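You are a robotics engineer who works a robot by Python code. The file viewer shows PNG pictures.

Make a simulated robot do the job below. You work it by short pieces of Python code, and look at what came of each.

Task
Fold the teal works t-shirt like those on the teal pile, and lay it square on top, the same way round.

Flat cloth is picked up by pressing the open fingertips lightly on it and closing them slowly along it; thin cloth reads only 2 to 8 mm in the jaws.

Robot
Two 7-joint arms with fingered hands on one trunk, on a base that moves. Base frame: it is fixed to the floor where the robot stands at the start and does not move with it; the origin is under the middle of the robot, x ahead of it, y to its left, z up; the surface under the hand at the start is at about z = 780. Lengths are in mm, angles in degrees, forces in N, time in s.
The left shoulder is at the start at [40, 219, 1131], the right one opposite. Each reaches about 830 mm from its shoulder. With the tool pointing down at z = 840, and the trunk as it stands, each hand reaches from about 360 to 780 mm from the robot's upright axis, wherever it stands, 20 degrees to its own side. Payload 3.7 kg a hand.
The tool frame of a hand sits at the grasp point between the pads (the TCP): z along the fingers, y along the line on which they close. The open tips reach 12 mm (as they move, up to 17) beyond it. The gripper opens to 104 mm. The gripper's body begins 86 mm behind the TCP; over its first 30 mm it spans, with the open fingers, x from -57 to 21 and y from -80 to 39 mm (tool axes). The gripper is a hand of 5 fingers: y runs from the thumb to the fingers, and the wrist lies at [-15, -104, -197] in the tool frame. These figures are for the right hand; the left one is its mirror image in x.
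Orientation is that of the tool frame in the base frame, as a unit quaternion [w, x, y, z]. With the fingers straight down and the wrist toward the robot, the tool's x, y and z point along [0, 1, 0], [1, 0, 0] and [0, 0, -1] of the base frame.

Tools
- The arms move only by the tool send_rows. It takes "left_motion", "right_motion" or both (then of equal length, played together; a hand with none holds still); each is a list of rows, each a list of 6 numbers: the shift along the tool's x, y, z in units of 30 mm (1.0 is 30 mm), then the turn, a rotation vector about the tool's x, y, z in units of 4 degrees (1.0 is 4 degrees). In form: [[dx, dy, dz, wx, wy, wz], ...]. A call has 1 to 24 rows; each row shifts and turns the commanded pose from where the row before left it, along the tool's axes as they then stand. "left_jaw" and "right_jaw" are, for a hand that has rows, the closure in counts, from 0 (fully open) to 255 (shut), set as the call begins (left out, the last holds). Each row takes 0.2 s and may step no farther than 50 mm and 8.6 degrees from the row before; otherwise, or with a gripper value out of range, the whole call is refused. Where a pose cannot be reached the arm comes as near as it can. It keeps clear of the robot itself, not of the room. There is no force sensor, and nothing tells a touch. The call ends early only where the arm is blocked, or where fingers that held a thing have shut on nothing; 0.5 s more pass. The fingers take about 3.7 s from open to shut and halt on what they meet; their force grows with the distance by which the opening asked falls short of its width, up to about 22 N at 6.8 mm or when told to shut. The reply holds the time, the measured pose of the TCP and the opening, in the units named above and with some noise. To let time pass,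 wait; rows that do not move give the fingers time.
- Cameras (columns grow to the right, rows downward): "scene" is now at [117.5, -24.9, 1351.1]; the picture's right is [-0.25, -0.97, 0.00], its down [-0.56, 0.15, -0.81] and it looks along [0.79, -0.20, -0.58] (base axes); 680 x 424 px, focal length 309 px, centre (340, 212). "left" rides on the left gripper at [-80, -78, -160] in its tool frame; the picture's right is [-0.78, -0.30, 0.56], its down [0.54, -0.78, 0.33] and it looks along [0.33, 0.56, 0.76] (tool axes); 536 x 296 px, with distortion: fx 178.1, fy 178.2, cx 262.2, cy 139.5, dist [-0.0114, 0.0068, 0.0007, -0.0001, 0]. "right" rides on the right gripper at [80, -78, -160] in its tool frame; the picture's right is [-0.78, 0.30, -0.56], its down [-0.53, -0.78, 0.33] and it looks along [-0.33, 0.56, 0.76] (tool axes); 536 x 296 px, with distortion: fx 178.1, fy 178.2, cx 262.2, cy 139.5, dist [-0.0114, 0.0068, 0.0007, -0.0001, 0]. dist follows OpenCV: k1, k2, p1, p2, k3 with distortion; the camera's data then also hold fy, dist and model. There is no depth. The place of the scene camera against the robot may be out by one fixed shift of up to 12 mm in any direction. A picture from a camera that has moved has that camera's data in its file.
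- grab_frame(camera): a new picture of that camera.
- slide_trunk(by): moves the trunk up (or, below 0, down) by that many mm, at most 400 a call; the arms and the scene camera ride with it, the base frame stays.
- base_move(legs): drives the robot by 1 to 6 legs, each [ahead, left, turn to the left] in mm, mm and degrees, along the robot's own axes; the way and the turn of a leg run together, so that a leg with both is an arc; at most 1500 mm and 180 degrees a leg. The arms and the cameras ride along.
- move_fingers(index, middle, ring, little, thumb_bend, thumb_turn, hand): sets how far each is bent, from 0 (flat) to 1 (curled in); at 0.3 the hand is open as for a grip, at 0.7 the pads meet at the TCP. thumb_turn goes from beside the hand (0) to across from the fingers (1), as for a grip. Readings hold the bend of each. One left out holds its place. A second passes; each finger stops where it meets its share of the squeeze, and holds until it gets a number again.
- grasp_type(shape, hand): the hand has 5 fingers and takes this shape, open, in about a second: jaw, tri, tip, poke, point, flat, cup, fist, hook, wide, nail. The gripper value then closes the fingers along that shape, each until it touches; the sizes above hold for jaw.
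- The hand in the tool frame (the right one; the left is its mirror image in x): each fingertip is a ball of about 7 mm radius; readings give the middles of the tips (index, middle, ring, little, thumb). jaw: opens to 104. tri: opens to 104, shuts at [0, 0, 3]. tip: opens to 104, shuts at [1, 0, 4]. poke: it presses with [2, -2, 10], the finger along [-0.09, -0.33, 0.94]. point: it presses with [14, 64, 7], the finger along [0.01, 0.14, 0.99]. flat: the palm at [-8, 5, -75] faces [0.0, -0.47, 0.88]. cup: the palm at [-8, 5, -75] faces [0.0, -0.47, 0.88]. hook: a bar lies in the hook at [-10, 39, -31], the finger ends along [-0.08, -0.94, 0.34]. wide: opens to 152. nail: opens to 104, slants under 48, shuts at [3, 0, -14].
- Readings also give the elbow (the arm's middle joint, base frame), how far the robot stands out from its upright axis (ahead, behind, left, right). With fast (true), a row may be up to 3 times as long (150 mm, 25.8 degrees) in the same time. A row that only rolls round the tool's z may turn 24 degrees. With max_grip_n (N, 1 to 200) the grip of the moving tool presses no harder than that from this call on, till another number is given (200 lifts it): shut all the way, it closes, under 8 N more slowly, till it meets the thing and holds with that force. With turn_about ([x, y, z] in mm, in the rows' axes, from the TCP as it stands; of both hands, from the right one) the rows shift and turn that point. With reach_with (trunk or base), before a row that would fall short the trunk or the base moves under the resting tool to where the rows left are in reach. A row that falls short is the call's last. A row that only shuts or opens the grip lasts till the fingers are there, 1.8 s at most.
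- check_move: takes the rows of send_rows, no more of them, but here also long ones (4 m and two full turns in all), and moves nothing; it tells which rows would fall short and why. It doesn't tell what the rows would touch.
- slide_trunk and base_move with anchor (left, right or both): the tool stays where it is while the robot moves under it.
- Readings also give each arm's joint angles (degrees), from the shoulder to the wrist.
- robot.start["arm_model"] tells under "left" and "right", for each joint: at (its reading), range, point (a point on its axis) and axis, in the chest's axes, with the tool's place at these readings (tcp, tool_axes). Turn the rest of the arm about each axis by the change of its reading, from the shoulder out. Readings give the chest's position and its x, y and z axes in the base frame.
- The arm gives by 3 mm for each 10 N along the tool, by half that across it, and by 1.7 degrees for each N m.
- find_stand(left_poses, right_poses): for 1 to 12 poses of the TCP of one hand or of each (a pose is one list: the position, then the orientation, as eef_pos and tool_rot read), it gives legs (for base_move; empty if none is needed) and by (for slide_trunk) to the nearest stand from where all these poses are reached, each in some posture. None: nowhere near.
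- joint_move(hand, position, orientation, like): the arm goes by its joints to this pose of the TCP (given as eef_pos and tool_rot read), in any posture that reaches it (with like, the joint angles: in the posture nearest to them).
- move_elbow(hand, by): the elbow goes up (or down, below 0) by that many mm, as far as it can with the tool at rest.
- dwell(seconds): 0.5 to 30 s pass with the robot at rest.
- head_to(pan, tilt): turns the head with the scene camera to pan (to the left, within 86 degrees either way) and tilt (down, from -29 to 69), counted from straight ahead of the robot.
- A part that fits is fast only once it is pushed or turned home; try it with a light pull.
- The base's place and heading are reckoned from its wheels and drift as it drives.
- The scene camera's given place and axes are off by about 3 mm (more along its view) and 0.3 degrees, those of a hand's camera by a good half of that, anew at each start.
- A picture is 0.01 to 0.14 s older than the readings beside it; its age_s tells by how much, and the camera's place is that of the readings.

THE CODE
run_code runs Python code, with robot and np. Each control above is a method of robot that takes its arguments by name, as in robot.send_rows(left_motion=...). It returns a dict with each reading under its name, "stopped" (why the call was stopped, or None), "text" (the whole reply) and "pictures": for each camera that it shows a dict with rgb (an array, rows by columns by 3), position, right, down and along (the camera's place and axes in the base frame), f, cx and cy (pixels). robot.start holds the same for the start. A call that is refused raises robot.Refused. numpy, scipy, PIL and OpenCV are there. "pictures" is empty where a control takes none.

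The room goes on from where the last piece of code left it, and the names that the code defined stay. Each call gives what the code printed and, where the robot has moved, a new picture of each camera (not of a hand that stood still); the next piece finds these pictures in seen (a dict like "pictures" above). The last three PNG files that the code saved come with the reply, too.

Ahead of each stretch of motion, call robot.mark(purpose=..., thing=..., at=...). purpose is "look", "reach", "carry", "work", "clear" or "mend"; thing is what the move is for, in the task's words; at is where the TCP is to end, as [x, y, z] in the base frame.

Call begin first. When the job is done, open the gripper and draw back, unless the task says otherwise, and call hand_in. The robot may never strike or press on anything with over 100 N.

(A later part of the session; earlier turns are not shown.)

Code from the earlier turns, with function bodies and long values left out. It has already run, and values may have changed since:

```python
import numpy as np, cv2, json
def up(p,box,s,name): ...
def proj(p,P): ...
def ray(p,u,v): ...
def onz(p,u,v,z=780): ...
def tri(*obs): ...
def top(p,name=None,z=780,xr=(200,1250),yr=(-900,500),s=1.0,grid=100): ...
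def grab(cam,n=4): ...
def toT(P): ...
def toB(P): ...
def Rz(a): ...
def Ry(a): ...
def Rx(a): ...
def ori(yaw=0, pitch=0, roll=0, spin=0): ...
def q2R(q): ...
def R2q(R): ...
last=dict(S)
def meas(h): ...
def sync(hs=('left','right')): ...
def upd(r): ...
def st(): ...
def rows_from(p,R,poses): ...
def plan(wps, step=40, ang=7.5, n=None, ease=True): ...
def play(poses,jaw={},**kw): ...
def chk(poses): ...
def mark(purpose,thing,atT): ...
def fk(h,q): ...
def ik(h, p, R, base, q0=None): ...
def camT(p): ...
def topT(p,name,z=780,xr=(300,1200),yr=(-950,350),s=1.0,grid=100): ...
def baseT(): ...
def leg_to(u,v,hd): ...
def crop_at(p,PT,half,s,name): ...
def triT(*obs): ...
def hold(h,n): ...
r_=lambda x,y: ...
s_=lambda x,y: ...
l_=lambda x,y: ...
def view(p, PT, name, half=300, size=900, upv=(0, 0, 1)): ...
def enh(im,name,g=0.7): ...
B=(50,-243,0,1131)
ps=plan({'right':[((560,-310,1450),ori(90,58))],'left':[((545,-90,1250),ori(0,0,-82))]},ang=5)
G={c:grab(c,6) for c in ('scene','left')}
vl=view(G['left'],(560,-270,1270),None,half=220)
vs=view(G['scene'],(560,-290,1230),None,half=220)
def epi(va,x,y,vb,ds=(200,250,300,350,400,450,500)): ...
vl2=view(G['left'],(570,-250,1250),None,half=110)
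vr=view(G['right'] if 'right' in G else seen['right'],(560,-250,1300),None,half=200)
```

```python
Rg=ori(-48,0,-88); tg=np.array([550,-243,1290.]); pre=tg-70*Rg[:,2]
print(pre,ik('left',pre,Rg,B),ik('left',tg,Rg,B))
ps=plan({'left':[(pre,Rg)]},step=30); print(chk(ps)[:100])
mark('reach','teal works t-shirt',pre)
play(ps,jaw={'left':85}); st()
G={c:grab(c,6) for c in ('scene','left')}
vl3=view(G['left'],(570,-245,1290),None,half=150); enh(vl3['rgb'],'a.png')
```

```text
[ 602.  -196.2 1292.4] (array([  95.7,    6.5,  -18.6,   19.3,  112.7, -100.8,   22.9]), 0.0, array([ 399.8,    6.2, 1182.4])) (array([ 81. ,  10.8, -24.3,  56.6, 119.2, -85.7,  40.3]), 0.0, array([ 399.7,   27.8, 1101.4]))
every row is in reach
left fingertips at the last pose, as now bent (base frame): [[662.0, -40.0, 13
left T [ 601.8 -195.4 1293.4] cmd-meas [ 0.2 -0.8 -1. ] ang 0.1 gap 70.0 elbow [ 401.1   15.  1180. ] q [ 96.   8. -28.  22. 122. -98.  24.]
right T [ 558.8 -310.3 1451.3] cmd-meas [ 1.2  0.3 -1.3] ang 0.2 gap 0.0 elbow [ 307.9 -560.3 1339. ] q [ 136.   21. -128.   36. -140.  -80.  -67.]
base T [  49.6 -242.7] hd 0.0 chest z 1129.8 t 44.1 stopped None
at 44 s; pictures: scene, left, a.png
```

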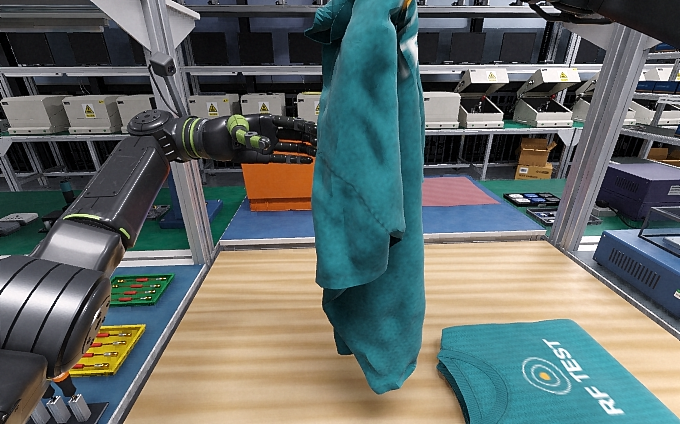

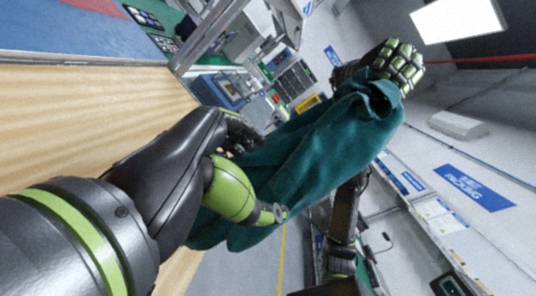

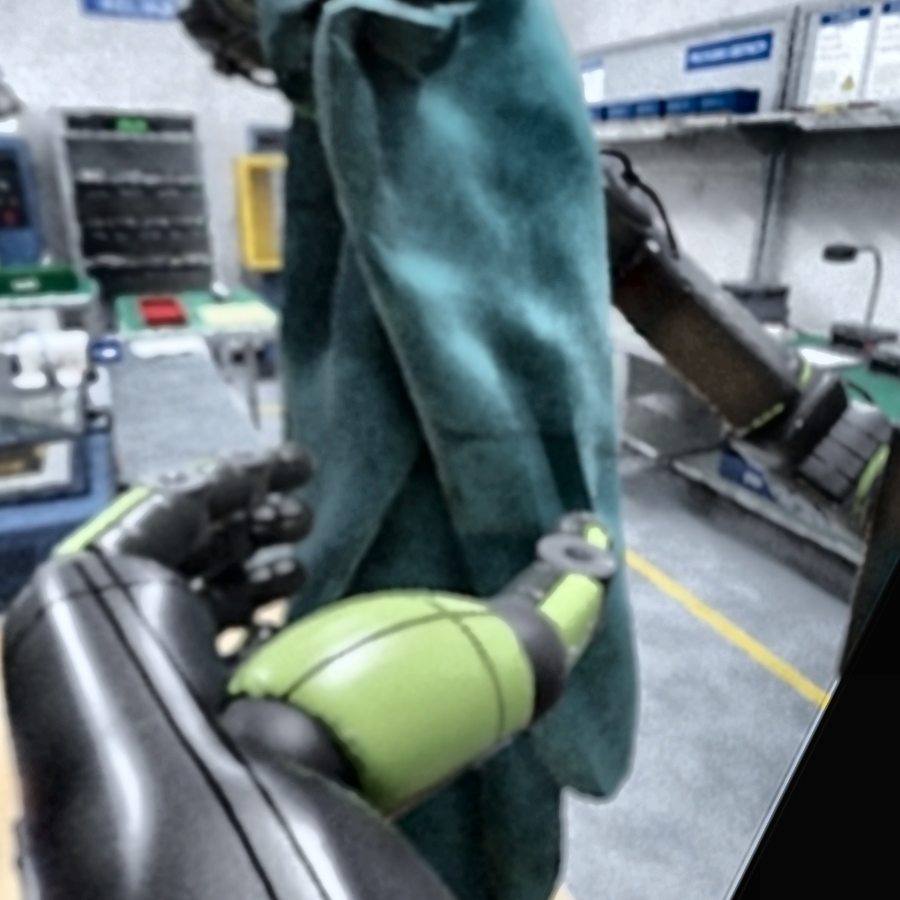

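```python
print('tipA',tri((vl,402,410),(vl3,430,432)))
print('tipA',tri((vl2,418,272),(vl3,430,432)))
print('B edge pt');epi(vl3,390,510,vl,range(230,380,15))
print('B edge pt2');epi(vl3,420,445,vl,range(230,380,15))
print('A edge pt');epi(vl3,455,530,vl,range(220,300,15))
print('A edge pt');epi(vl3,385,320,vl,range(200,300,15))
enh(view(G['left'],(570,-245,1290),None,half=70)['rgb'],'a.png')
```

```text
tipA (array([ 576.1, -248. , 1294.5]), [1.6, 1.6])
tipA (array([ 576.5, -247. , 1295.3]), [1.3, 1.3])
B edge pt
230 [ 597.6 -228.5 1280.5] [343.3 442.8]
245 [ 593.1 -241.3 1274. ] [364.2 450.9]
260 [ 588.6 -254.1 1267.6] [383.6 458.5]
275 [ 584.1 -266.9 1261.2] [401.6 465.5]
290 [ 579.6 -279.7 1254.8] [418.5 472. ]
305 [ 575.1 -292.5 1248.3] [434.3 478.2]
320 [ 570.6 -305.3 1241.9] [449.  483.9]
335 [ 566.2 -318.1 1235.5] [462.9 489.3]
350 [ 561.7 -330.9 1229.1] [476.  494.4]
365 [ 557.2 -343.6 1222.6] [488.3 499.2]
B edge pt2
230 [ 585.9 -232.3 1298.5] [369.9 402.6]
245 [ 580.6 -245.3 1293.3] [391.8 409.7]
260 [ 575.4 -258.4 1288.1] [412.  416.4]
275 [ 570.1 -271.4 1282.8] [431.  422.6]
290 [ 564.9 -284.4 1277.6] [448.6 428.4]
305 [ 559.6 -297.5 1272.3] [465.1 433.9]
320 [ 554.4 -310.5 1267.1] [480.6 438.9]
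335 [ 549.1 -323.5 1261.8] [495.2 443.7]
350 [ 543.9 -336.6 1256.6] [508.9 448.2]
365 [ 538.6 -349.6 1251.3] [521.8 452.5]
A edge pt
220 [ 584.1 -210.4 1279.2] [355.2 457.1]
235 [ 578.5 -222.5 1272.4] [378.9 466.6]
250 [ 572.9 -234.7 1265.6] [400.8 475.4]
265 [ 567.2 -246.8 1258.8] [421.3 483.6]
280 [ 561.6 -259.  1252. ] [440.4 491.3]
295 [ 556.  -271.1 1245.2] [458.3 498.5]
A edge pt
200 [ 601.1 -217.6 1340.9] [319.2 305.4]
215 [ 596.2 -231.5 1338. ] [344.3 311.1]
230 [ 591.3 -245.4 1335.1] [367.5 316.3]
245 [ 586.4 -259.3 1332.3] [388.9 321.2]
260 [ 581.6 -273.2 1329.4] [408.8 325.7]
275 [ 576.7 -287.  1326.6] [427.3 329.8]
290 [ 571.8 -300.9 1323.7] [444.6 333.8]
at 44 s; pictures: a.png
```

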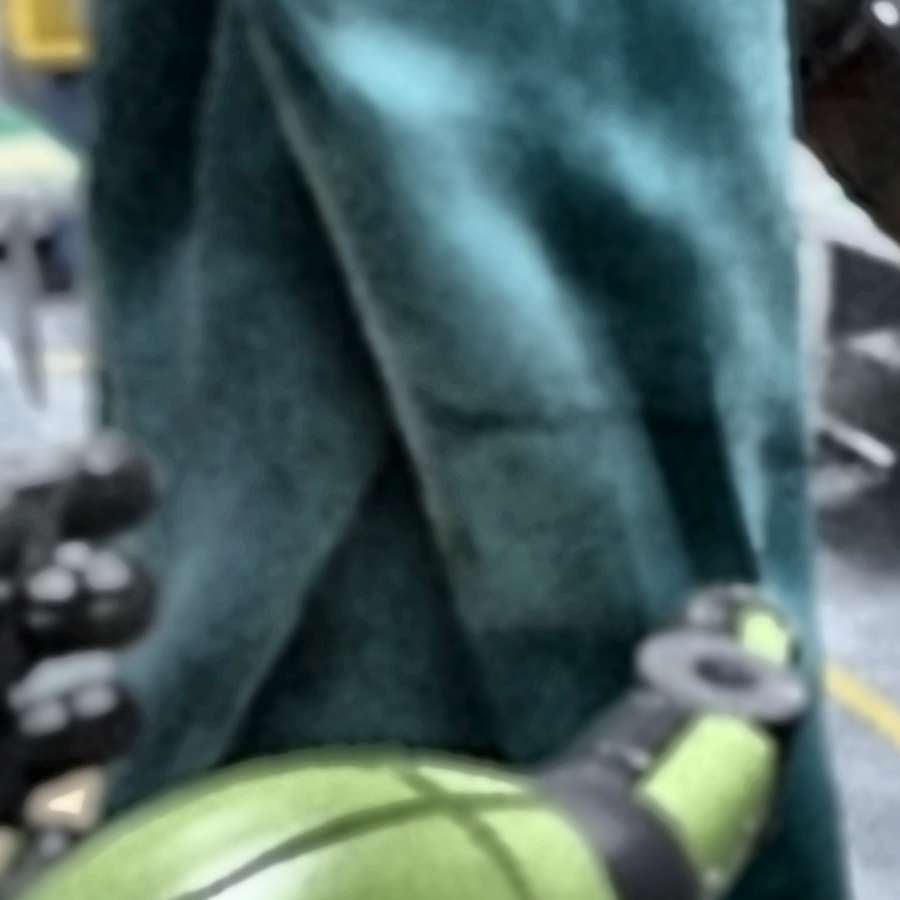

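```python
tg=np.array([540,-247,1246.]); pre=tg-55*Rg[:,2]
mark('reach','teal works t-shirt',tg)
play(plan({'left':[(pre,Rg),(tg,Rg)]},step=12),jaw={'left':140}); st()
G={c:grab(c,6) for c in ('scene','left')}
vl4=view(G['left'],tg,None,half=90); enh(vl4['rgb'],'a.png')
vs=view(G['scene'],tg,None,half=150); enh(vs['rgb'],'b.png')
```

```text
left T [ 538.4 -247.3 1246.7] cmd-meas [ 1.6  0.3 -0.7] ang 0.3 gap 46.8 elbow [ 391.5   50.3 1065. ] q [ 75.  15. -29.  66. 123. -80.  39.]
right T [ 558.8 -310.8 1451.3] cmd-meas [ 1.2  0.8 -1.3] ang 0.3 gap 0.0 elbow [ 309.  -559.5 1337.9] q [ 136.   21. -128.   36. -140.  -80.  -67.]
base T [  49.6 -242.7] hd 0.0 chest z 1129.6 t 47.1 stopped None
at 48 s; pictures: scene, left, a.png, b.png
```

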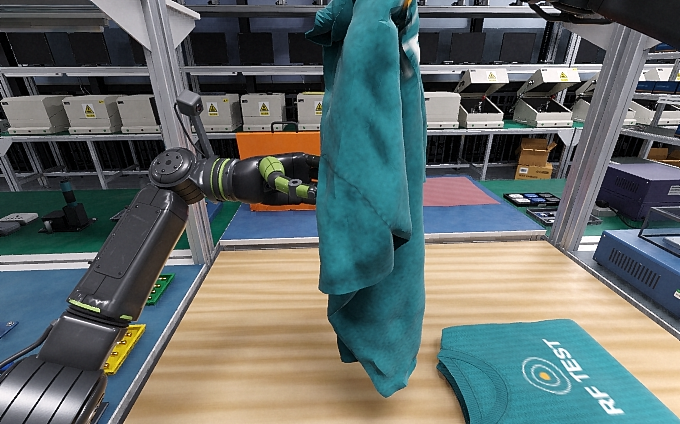

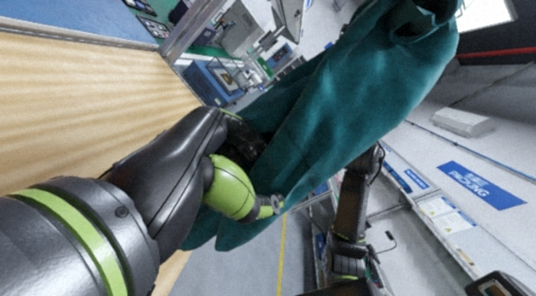

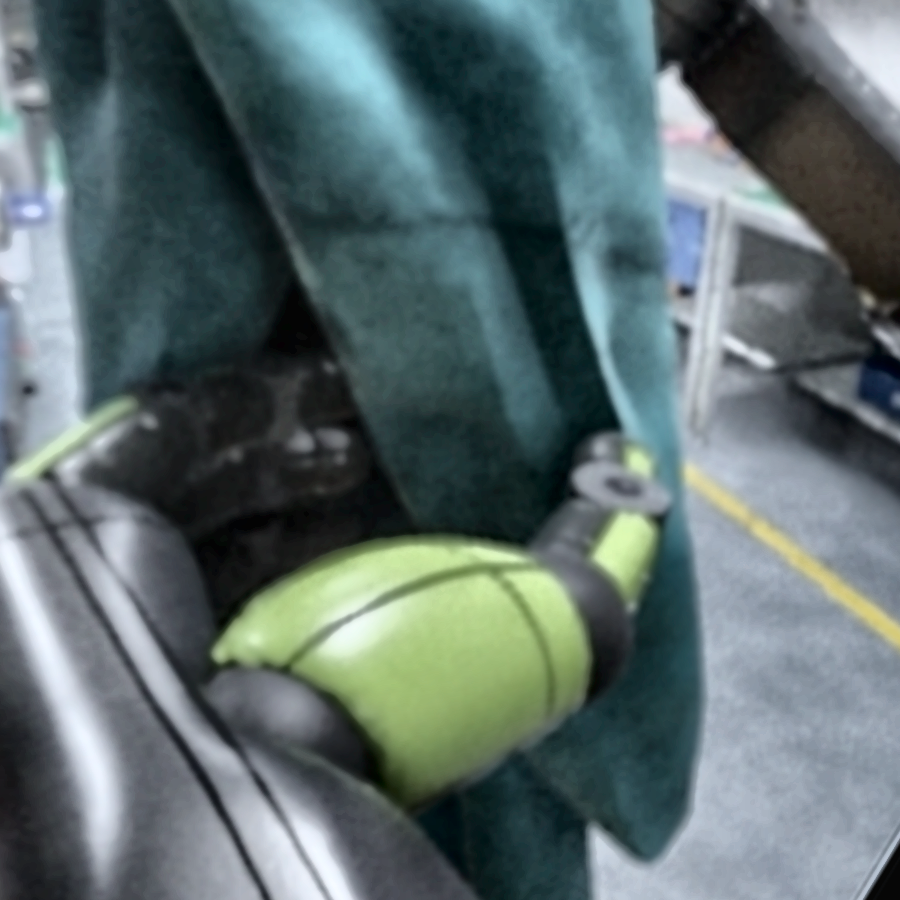

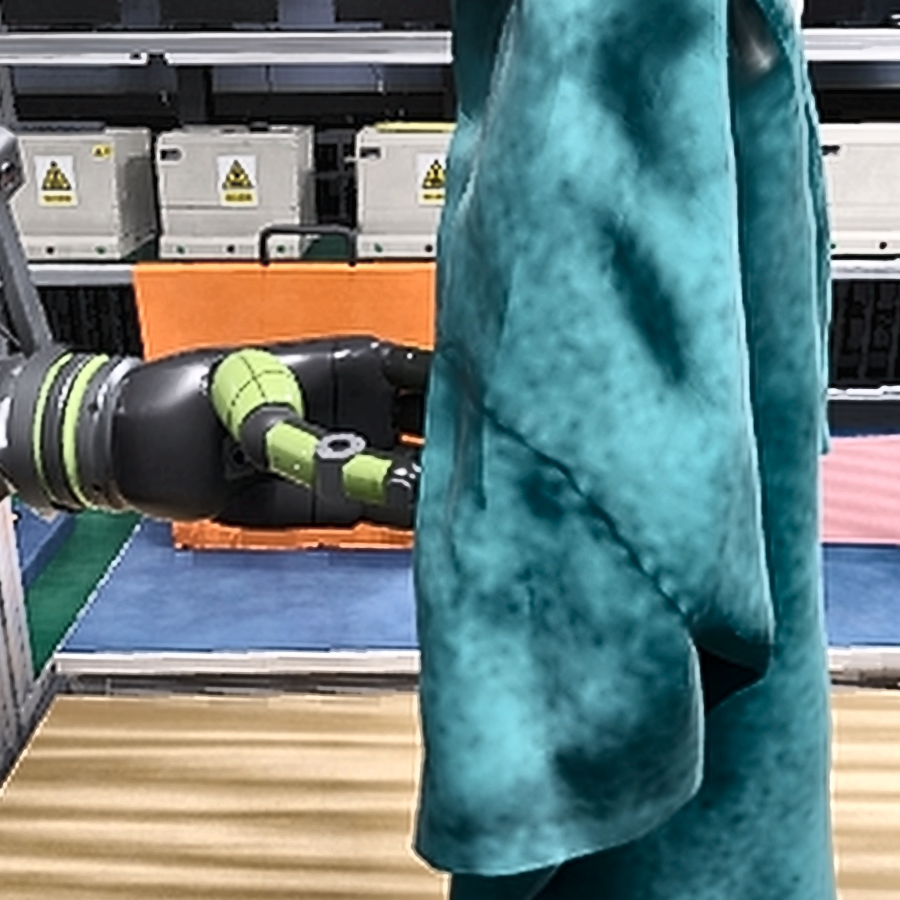

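```python
def pinch(h):
    t=np.array(last[h+'_fingertips']); return np.linalg.norm(t[:3]-t[4],axis=1).round(1), round(float(t[:2,1].mean()-t[4,1]),1)
tg2=tg+np.array([0,0,14])+4*Rg[:,2]
mark('reach','teal works t-shirt',tg2)
ps=plan({'left':[(tg2,Rg)]},n=4,ease=False); ps['left']+= [ps['left'][-1]]*7
play(ps,jaw={'left':255}); st(); print(last['left_fingertips'],pinch('left'))
G={c:grab(c,6) for c in ('scene','left')}
vl4=view(G['left'],tg2,None,half=90); enh(vl4['rgb'],'a.png')
```

```text
left T [ 535.1 -250.1 1260.6] cmd-meas [ 2.   0.4 -0.7] ang 0.1 gap 0.0 elbow [ 394.3   48.4 1073.1] q [ 76.  14. -29.  66. 123. -80.  41.]
right T [ 558.8 -310.7 1451.3] cmd-meas [ 1.2  0.7 -1.3] ang 0.2 gap 0.0 elbow [ 309.  -559.5 1337.9] q [ 136.   21. -128.   36. -140.  -80.  -67.]
base T [  49.6 -242.7] hd 0.0 chest z 1129.6 t 50.4 stopped None
[[-7.5, 4.5, 4.9], [10.7, 3.5, 4.4], [27.3, -1.2, 1.8], [42.6, 0.3, -12.0], [0.2, -7.1, 4.1]] (array([13.9, 14.9, 27.8]), 11.1)
at 51 s; pictures: scene, left, a.png
```

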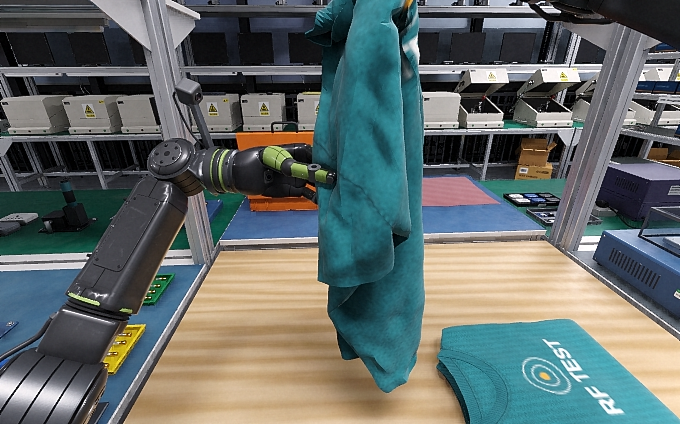

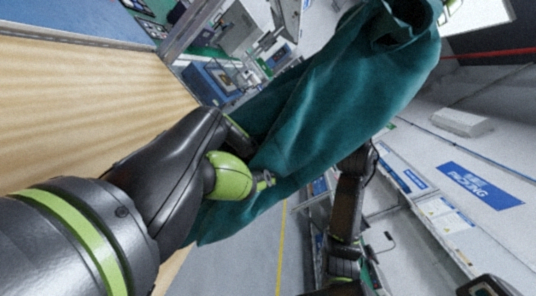

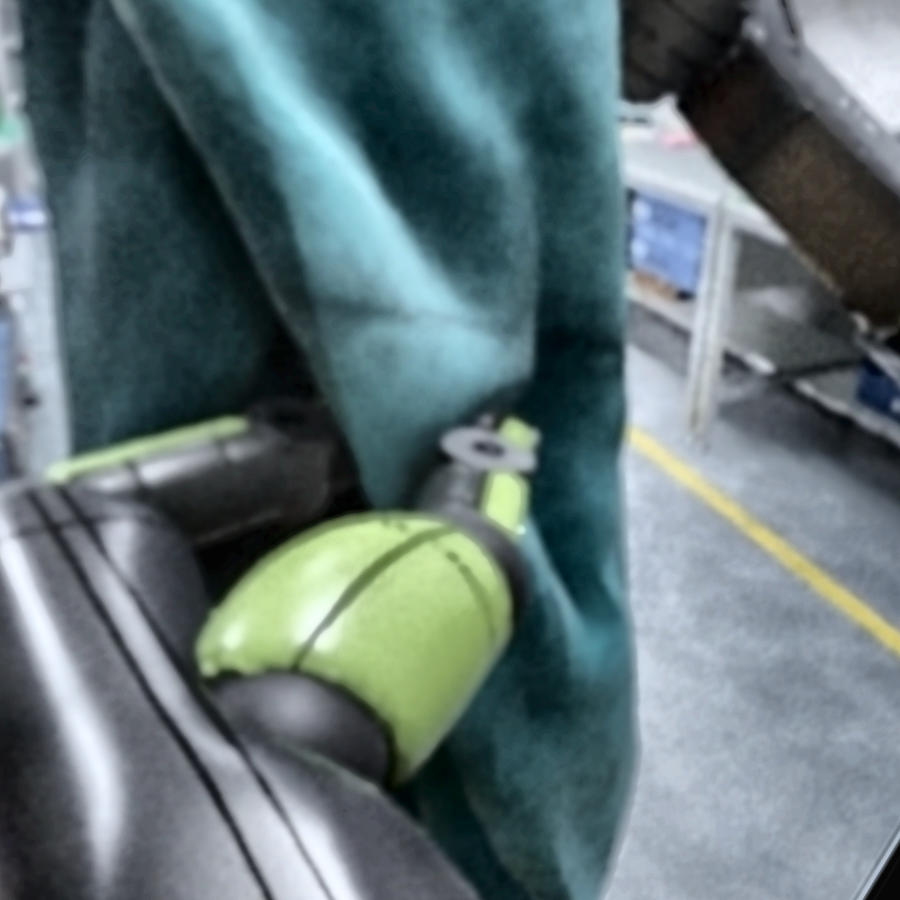

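```python
ps=plan({'left':[((545,-190,1370),ori(-28,25,-55)),((560,-170,1490),ori(-15,50,-15))],
         'right':[((565,-365,1410),ori(55,60)),((570,-365,1345),ori(22,60))]},step=25,ang=5.5)
print(len(ps['left']),chk(ps)[:100])
mark('work','teal works t-shirt',(560,-170,1490))
play(ps); st(); print(pinch('left'),pinch('right'))
```

```text
20 every row is in reach
left fingertips at the last pose, as now bent (base frame): [[588.0, -11.0, 14
left T [ 558.4 -169.5 1490.9] cmd-meas [ 1.6 -0.5 -0.9] ang 0.2 gap 0.0 elbow [ 334.4  106.8 1287.1] q [120.  27. -47.  81.  63. -73.  40.]
right T [ 569.7 -365.  1346.3] cmd-meas [ 0.3 -0.  -1.3] ang 0.2 gap 0.0 elbow [ 189.7 -694.  1321. ] q [ 155.   50. -122.  116. -143.   34.  -87.]
base T [  49.6 -242.7] hd 0.0 chest z 1129.5 t 56.2 stopped None
(array([13. , 14.5, 27.8]), 10.2) (array([18.7, 22.4, 31.1]), 17.9)
at 56 s; pictures: scene, right, left
```

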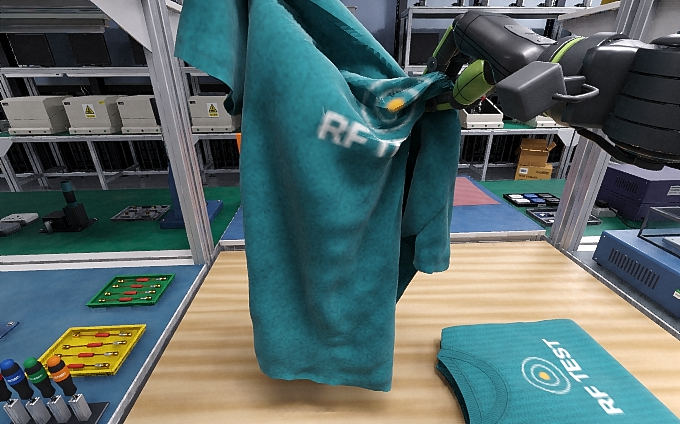

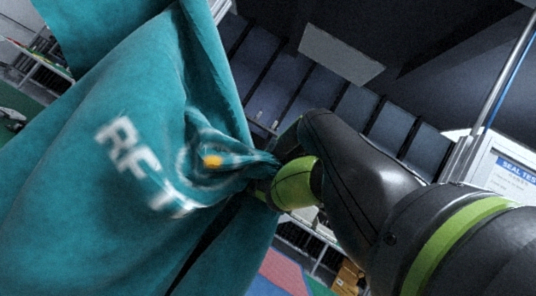

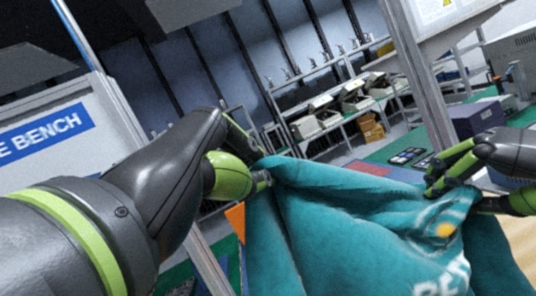

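```python
ps=plan({'right':[((565,-335,1280),ori(18,52))]},n=7,ease=False)
mark('clear','teal works t-shirt',(520,-450,1100))
play(ps,jaw={'right':100})
ps=plan({'right':[((500,-400,1260),ori(15,35,30)),((520,-450,1100),ori(0,0,70))]},step=30)
print(chk(ps)[:100]); play(ps); st(); print(pinch('left'))
G={c:grab(c,6) for c in ('scene','right')}
vr=view(G['right'],(560,-220,1130),None,half=280); enh(vr['rgb'],'a.png')
vs=view(G['scene'],(560,-200,1130),None,half=280); enh(vs['rgb'],'b.png')
```

```text
every row is in reach
right fingertips at the last pose, as now bent (base frame): [[661.0, -266.0, 
left T [ 557.9 -170.3 1491.1] cmd-meas [ 2.1  0.3 -1.1] ang 0.2 gap 0.0 elbow [ 333.5  107.2 1286.8] q [120.  27. -47.  81.  63. -73.  40.]
right T [ 518.4 -450.1 1101.8] cmd-meas [ 1.6  0.1 -1.8] ang 0.1 gap 63.8 elbow [ 149.7 -772.  1151. ] q [ 116.   82. -113.  113.  -36.   26. -155.]
base T [  49.6 -242.7] hd 0.0 chest z 1129.9 t 62.1 stopped None
(array([13. , 14.5, 27.8]), 10.2)
at 63 s; pictures: scene, right, a.png, b.png
```

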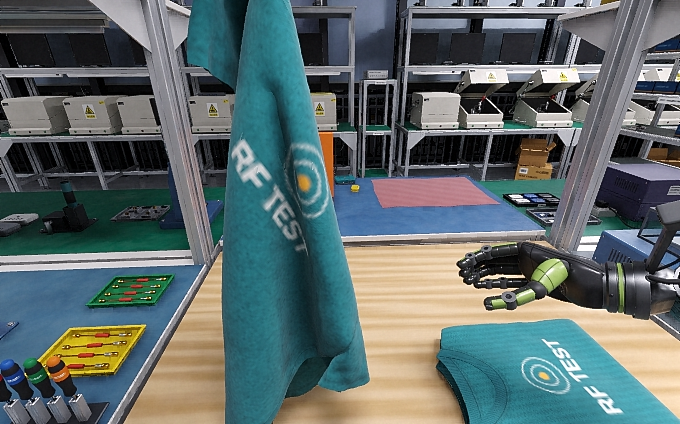

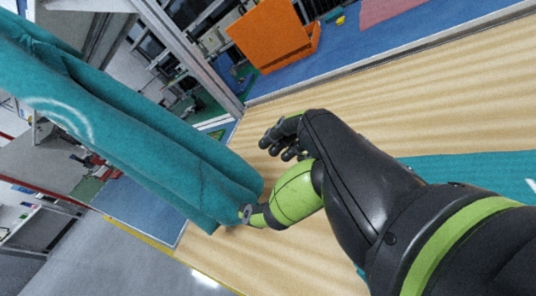

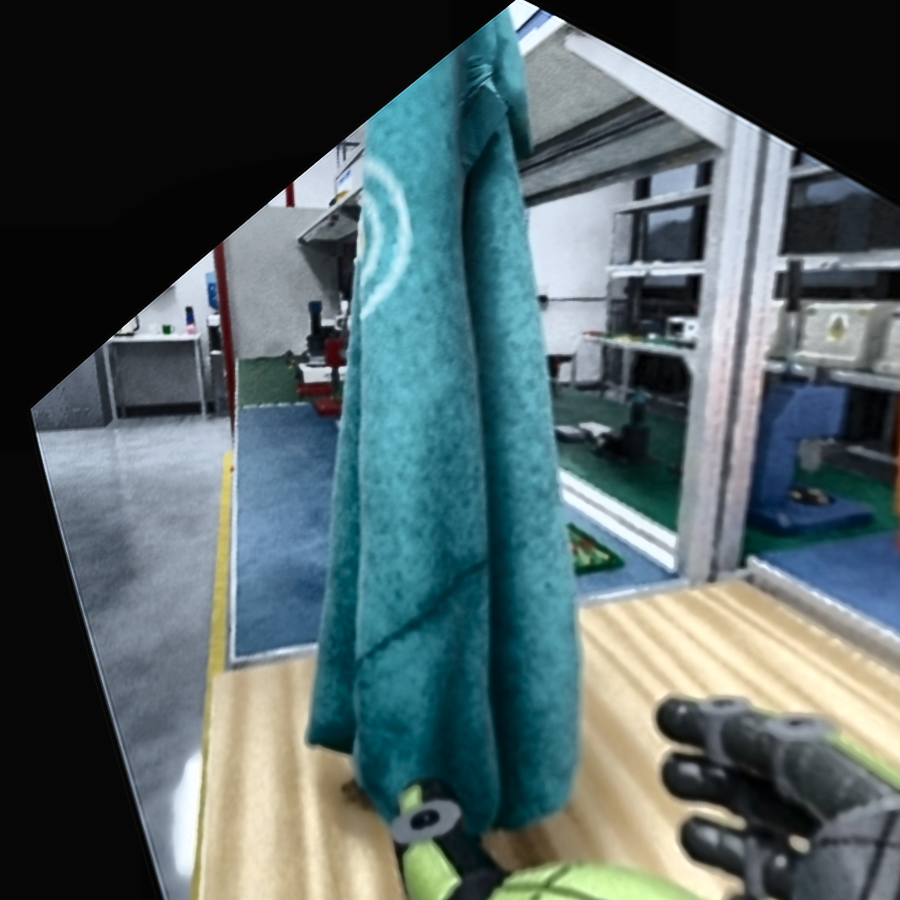

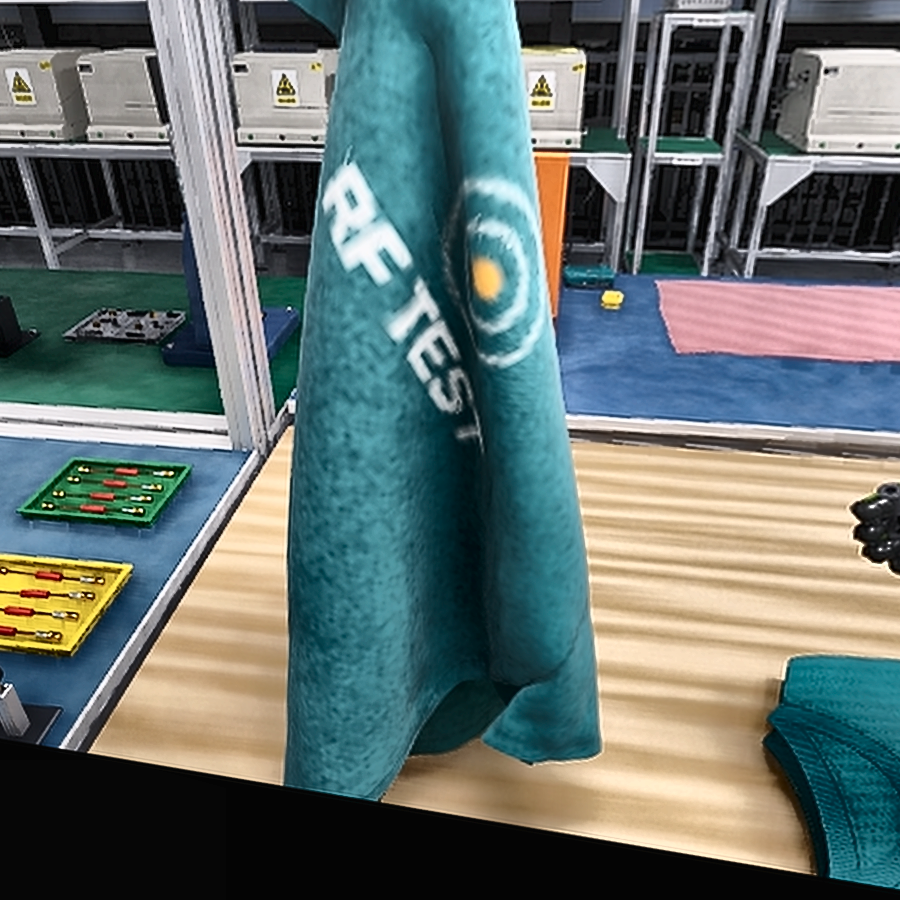

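```python
vr2=view(G['right'],(570,-240,1030),None,half=130); enh(vr2['rgb'],'a.png')
vr3=view(G['right'],(590,-220,1280),None,half=130); enh(vr3['rgb'],'b.png')
Gl=grab('left',6); vl=view(Gl,(580,-220,1330),None,half=200); enh(vl['rgb'],'c.png')
print('logo top',tri((vr,405,240),(vs,541,270)))
epi(vs,582,625,vr,range(480,600,15))
```

```text
logo top (array([ 527.1, -248.3, 1254.2]), [2.7, 2.7])
480 [ 515.4 -288.9 1035.3] [412.4 658.6]
495 [ 526.1 -290.2 1024.8] [432.2 673. ]
510 [ 536.7 -291.4 1014.3] [451.3 687.1]
525 [ 547.4 -292.7 1003.8] [470.  700.7]
540 [ 558.  -294.   993.3] [488.1 714. ]
555 [ 568.7 -295.3  982.8] [505.7 726.9]
570 [ 579.3 -296.5  972.3] [522.9 739.4]
585 [ 589.9 -297.8  961.8] [539.6 751.7]
at 63 s; pictures: a.png, b.png, c.png
```

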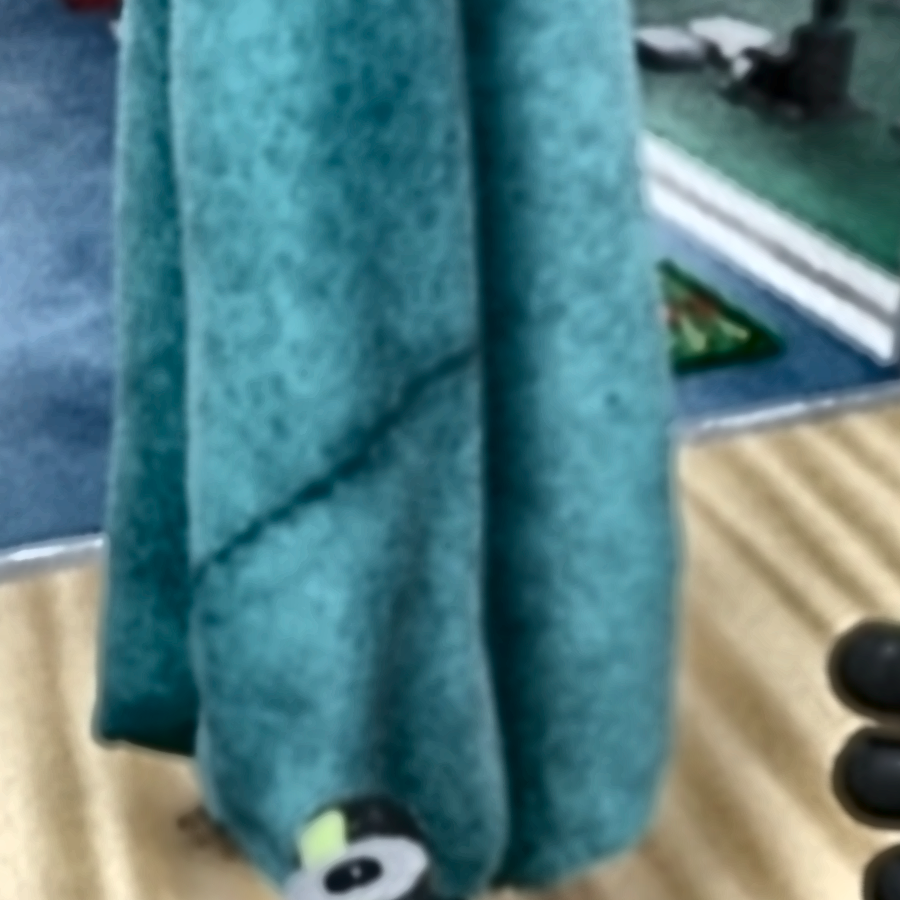

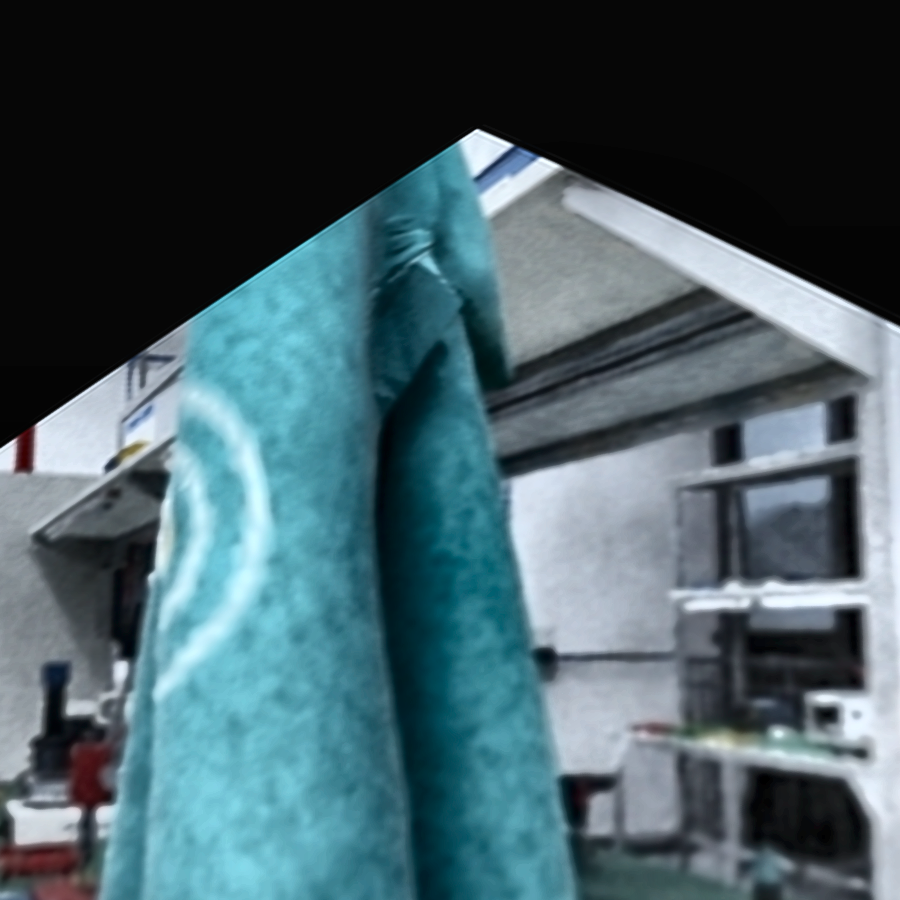

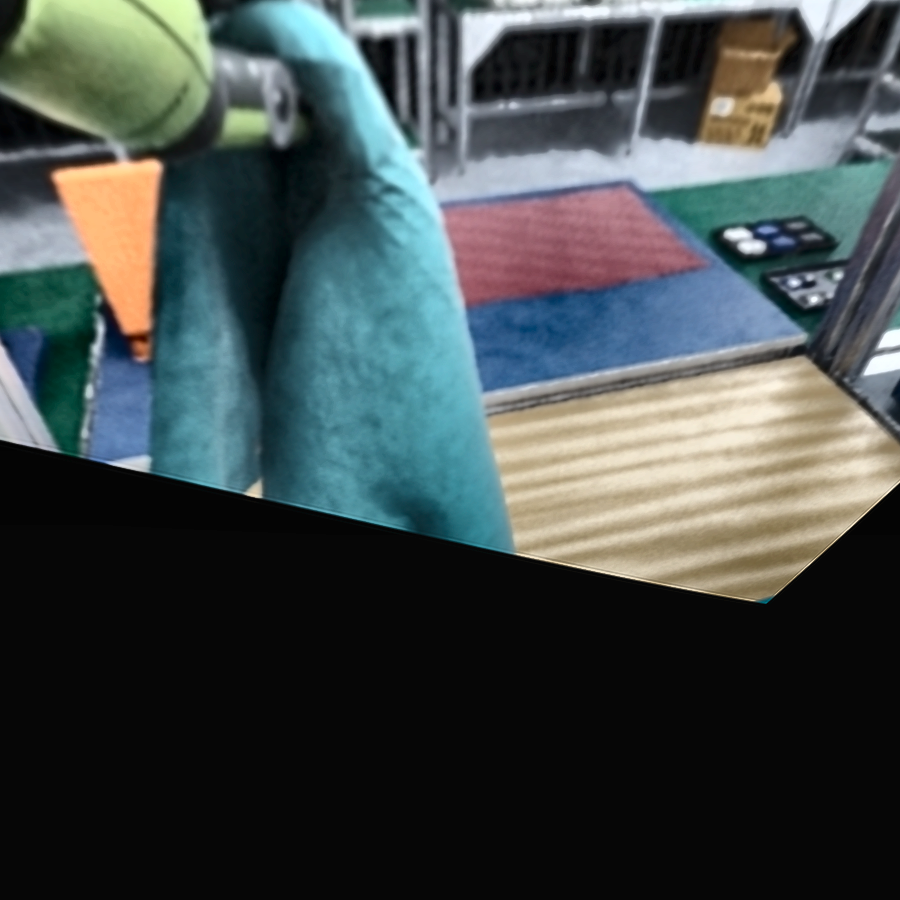

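```python
ps=plan({'left':[((550,-190,1490),ori(-78,52,-15))],'right':[((545,-420,1080),ori(12,0,80))]},step=25,ang=5)
print(len(ps['left']),chk(ps)[:100])
mark('reach','teal works t-shirt',(545,-420,1080))
play(ps,jaw={'right':130}); st(); print(pinch('left'))
G={c:grab(c,6) for c in ('scene','right')}
vr=view(G['right'],(530,-250,1100),None,half=200); enh(vr['rgb'],'a.png')
vs=view(G['scene'],(530,-230,1100),None,half=220); enh(vs['rgb'],'b.png')
```

```text
14 every row is in reach
left fingertips at the last pose, as now bent (base frame): [[575.0, -32.0, 14
left T [ 548.5 -189.3 1491. ] cmd-meas [ 1.5 -0.7 -1. ] ang 3.3 gap 0.0 elbow [ 332.4    8.4 1333.1] q [126.   7. -23.   9. 111. -91. -36.]
right T [ 543.1 -419.1 1081.3] cmd-meas [ 1.9 -0.9 -1.3] ang 0.3 gap 51.0 elbow [ 210.8 -752.7 1095.9] q [  71.   70.  -71.   99.  -22.   37. -172.]
base T [  49.6 -242.7] hd 0.0 chest z 1130.1 t 66.9 stopped None
(array([12.3, 13.4, 26.7]), 9.1)
at 68 s; pictures: scene, right, left, a.png, b.png
```

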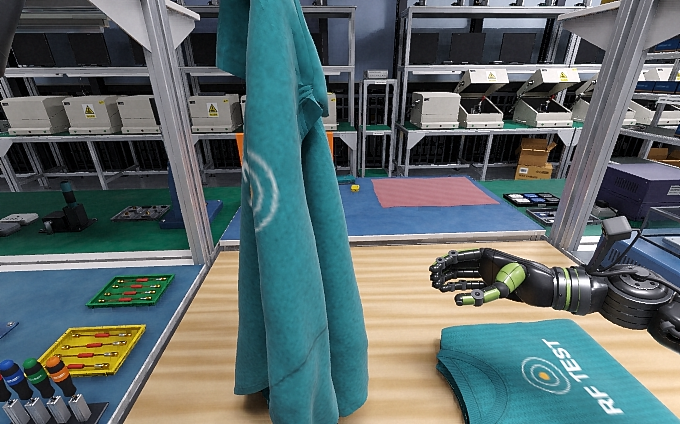

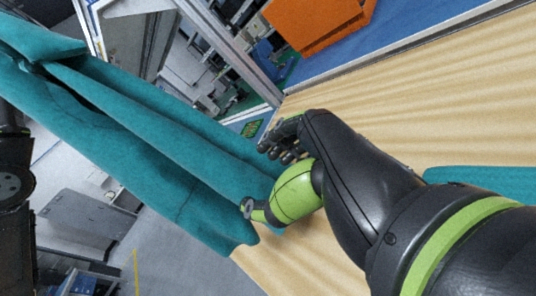

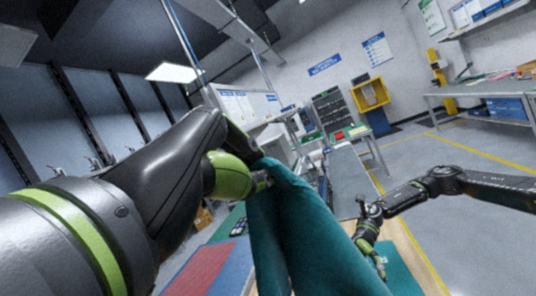

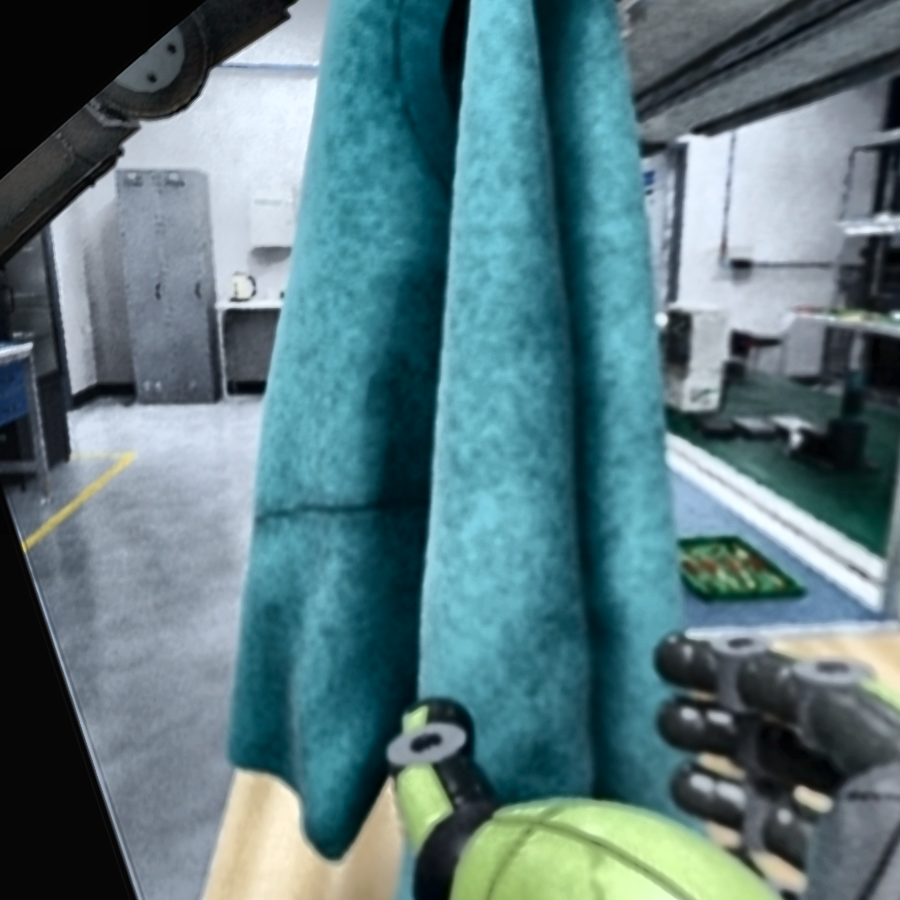

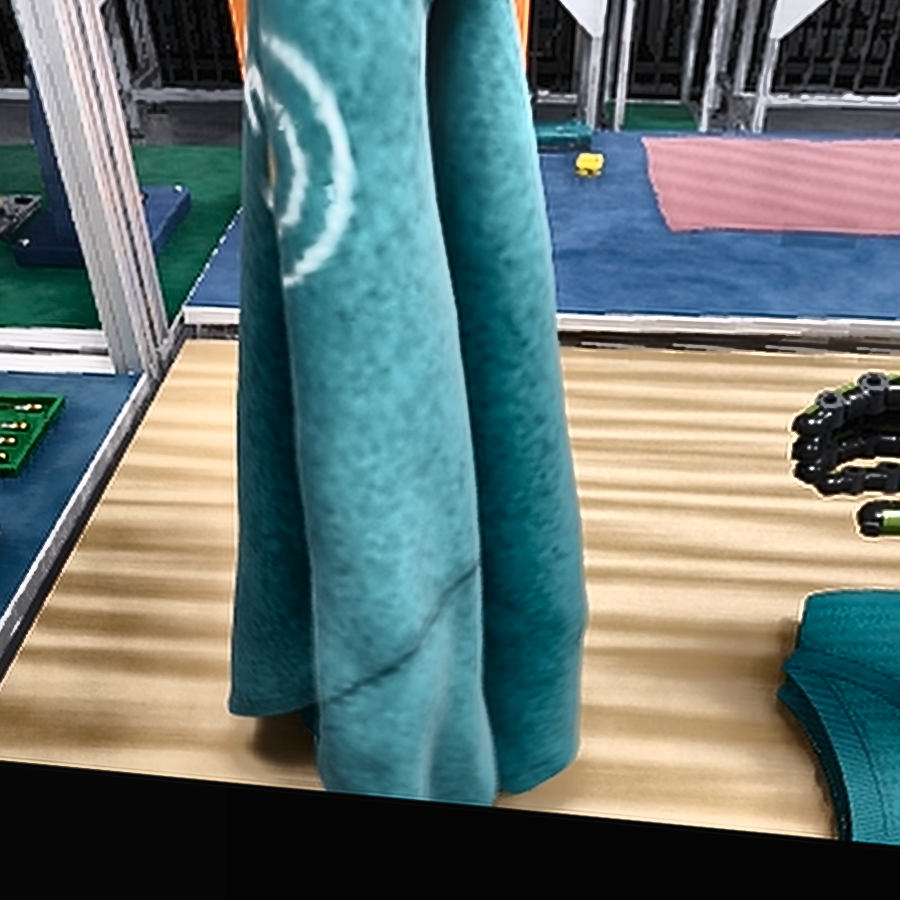

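```python
print('seam ridge',tri((vr,285,514),(vs,478,568)))
vr_old=vr
mark('reach','teal works t-shirt',(545,-420,1180))
upd(robot.slide_trunk(by=100)); upd(robot.head_to(pan=2,tilt=42)); sync(); st()
G={c:grab(c,6) for c in ('scene','right')}
vr=view(G['right'],(480,-240,1080),None,half=160); enh(vr['rgb'],'a.png')
vs=view(G['scene'],(490,-220,1050),None,half=200); enh(vs['rgb'],'b.png')
```

```text
seam ridge (array([ 461.4, -248.2, 1077.9]), [7.6, 7.6])
left T [ 549.2 -189.8 1590.9] cmd-meas [0. 0. 0.] ang 0.0 gap 0.0 elbow [ 333.9   10.  1430.9] q [126.   7. -25.  10. 113. -91. -35.]
right T [ 543.  -419.3 1181.1] cmd-meas [0. 0. 0.] ang 0.0 gap 51.0 elbow [ 209.8 -752.4 1194.1] q [  70.   70.  -70.  100.  -22.   37. -172.]
base T [  49.6 -242.7] hd 0.0 chest z 1230.3 t 70.9 stopped None
at 71 s; pictures: scene, right, left, a.png, b.png
```

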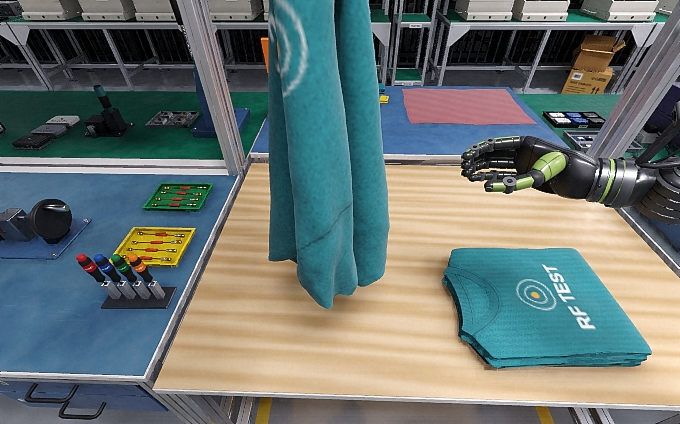

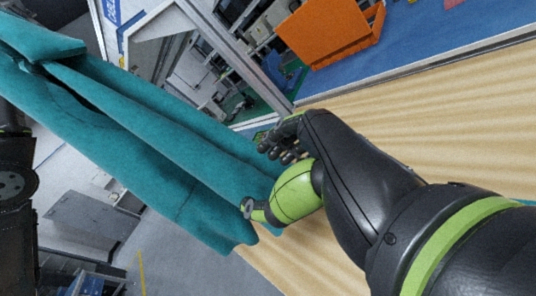

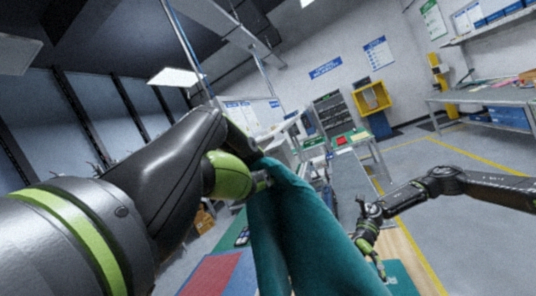

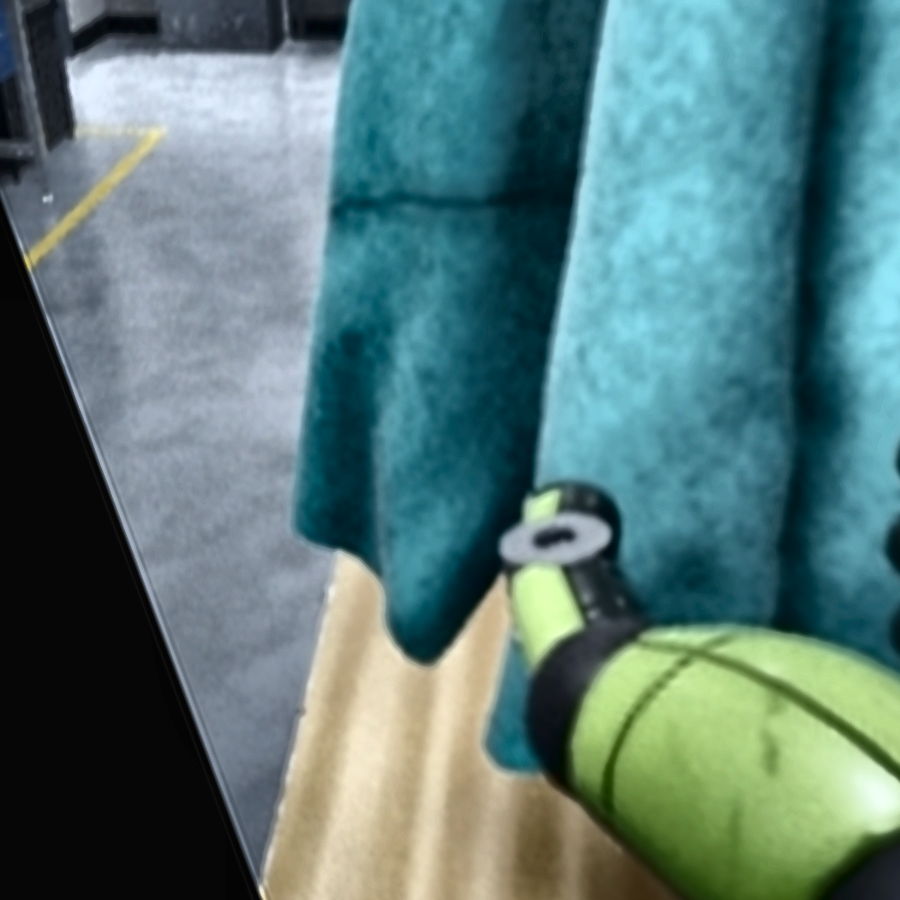

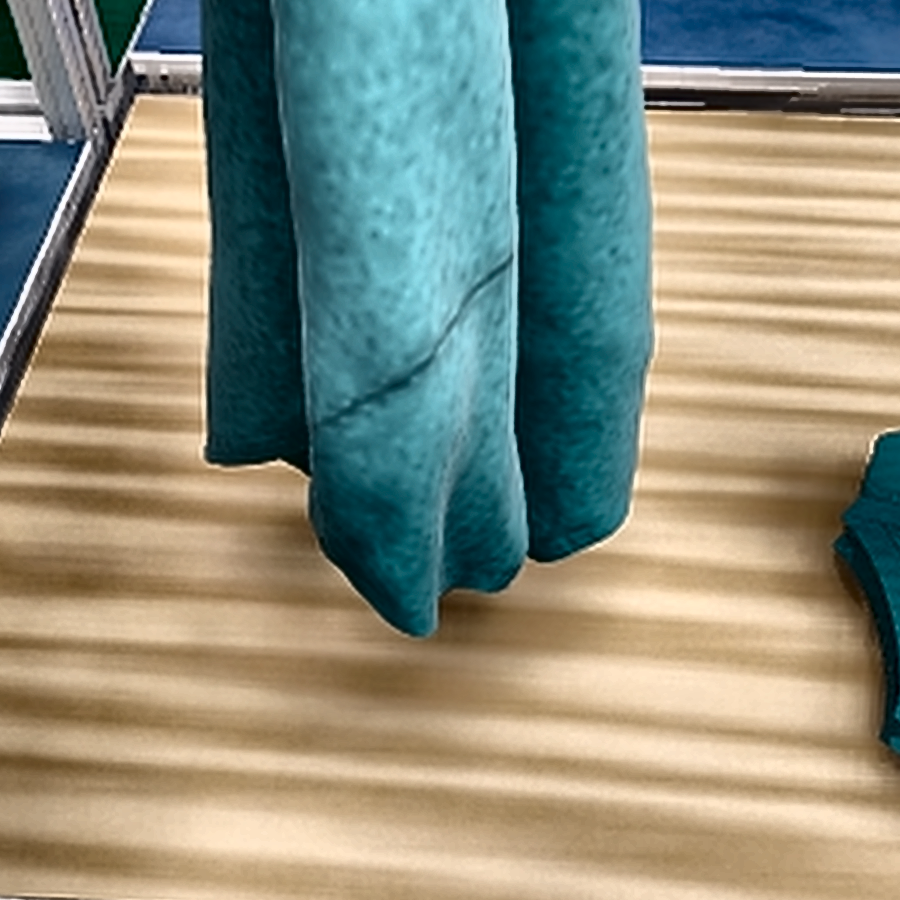

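```python
print('ridge1',tri((vr,299,532),(vs,430,635)))
print('ridge2',tri((vr,415,660),(vs,508,584)))
print('seam',tri((vr,375,202),(vs,512,257)))
print('back ridge bottom',tri((vr,505,768),(vs,540,562)))
print('cuff in');epi(vr,503,570,vs,range(350,480,15))
print('seam in');epi(vr,572,198,vs,range(300,440,15))
print(camT(G['right'])['position'],camT(G['scene'])['position'])
```

```text
ridge1 (array([ 415.2, -214.8, 1021.1]), [2.8, 2.8])
ridge2 (array([ 465.1, -248.1,  985.5]), [1.9, 1.9])
seam (array([ 461.7, -244.9, 1178.2]), [7.0, 7.0])
back ridge bottom (array([ 502.9, -265.8,  947.5]), [0.4, 0.4])
cuff in
350 [ 499.6 -298.6 1072.6] [633.  407.9]
365 [ 499.7 -286.8 1063.4] [603.3 420.5]
380 [ 499.8 -275.  1054.2] [574.5 432.7]
395 [ 499.9 -263.1 1045. ] [546.6 444.6]
410 [ 500.1 -251.3 1035.8] [519.4 456.2]
425 [ 500.2 -239.4 1026.6] [493.  467.4]
440 [ 500.3 -227.6 1017.4] [467.4 478.3]
455 [ 500.4 -215.8 1008.1] [442.5 488.9]
470 [ 500.5 -203.9  998.9] [418.3 499.2]
seam in
300 [ 514.7 -291.4 1190.7] [651.6 157.7]
315 [ 515.5 -277.3 1185.8] [610.7 166. ]
330 [ 516.4 -263.1 1181. ] [570.7 174. ]
345 [ 517.3 -248.9 1176.1] [531.6 181.8]
360 [ 518.2 -234.8 1171.3] [493.5 189.5]
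375 [ 519.1 -220.6 1166.4] [456.1 197. ]
390 [ 519.9 -206.4 1161.6] [419.6 204.4]
405 [ 520.8 -192.3 1156.7] [383.9 211.6]
420 [ 521.7 -178.1 1151.9] [348.9 218.6]
435 [ 522.6 -163.9 1147. ] [314.7 225.5]
[ 497.  -574.7 1287.7] [ 166.1 -239.6 1440.3]
at 71 s; pictures: none, as the robot has not moved
```

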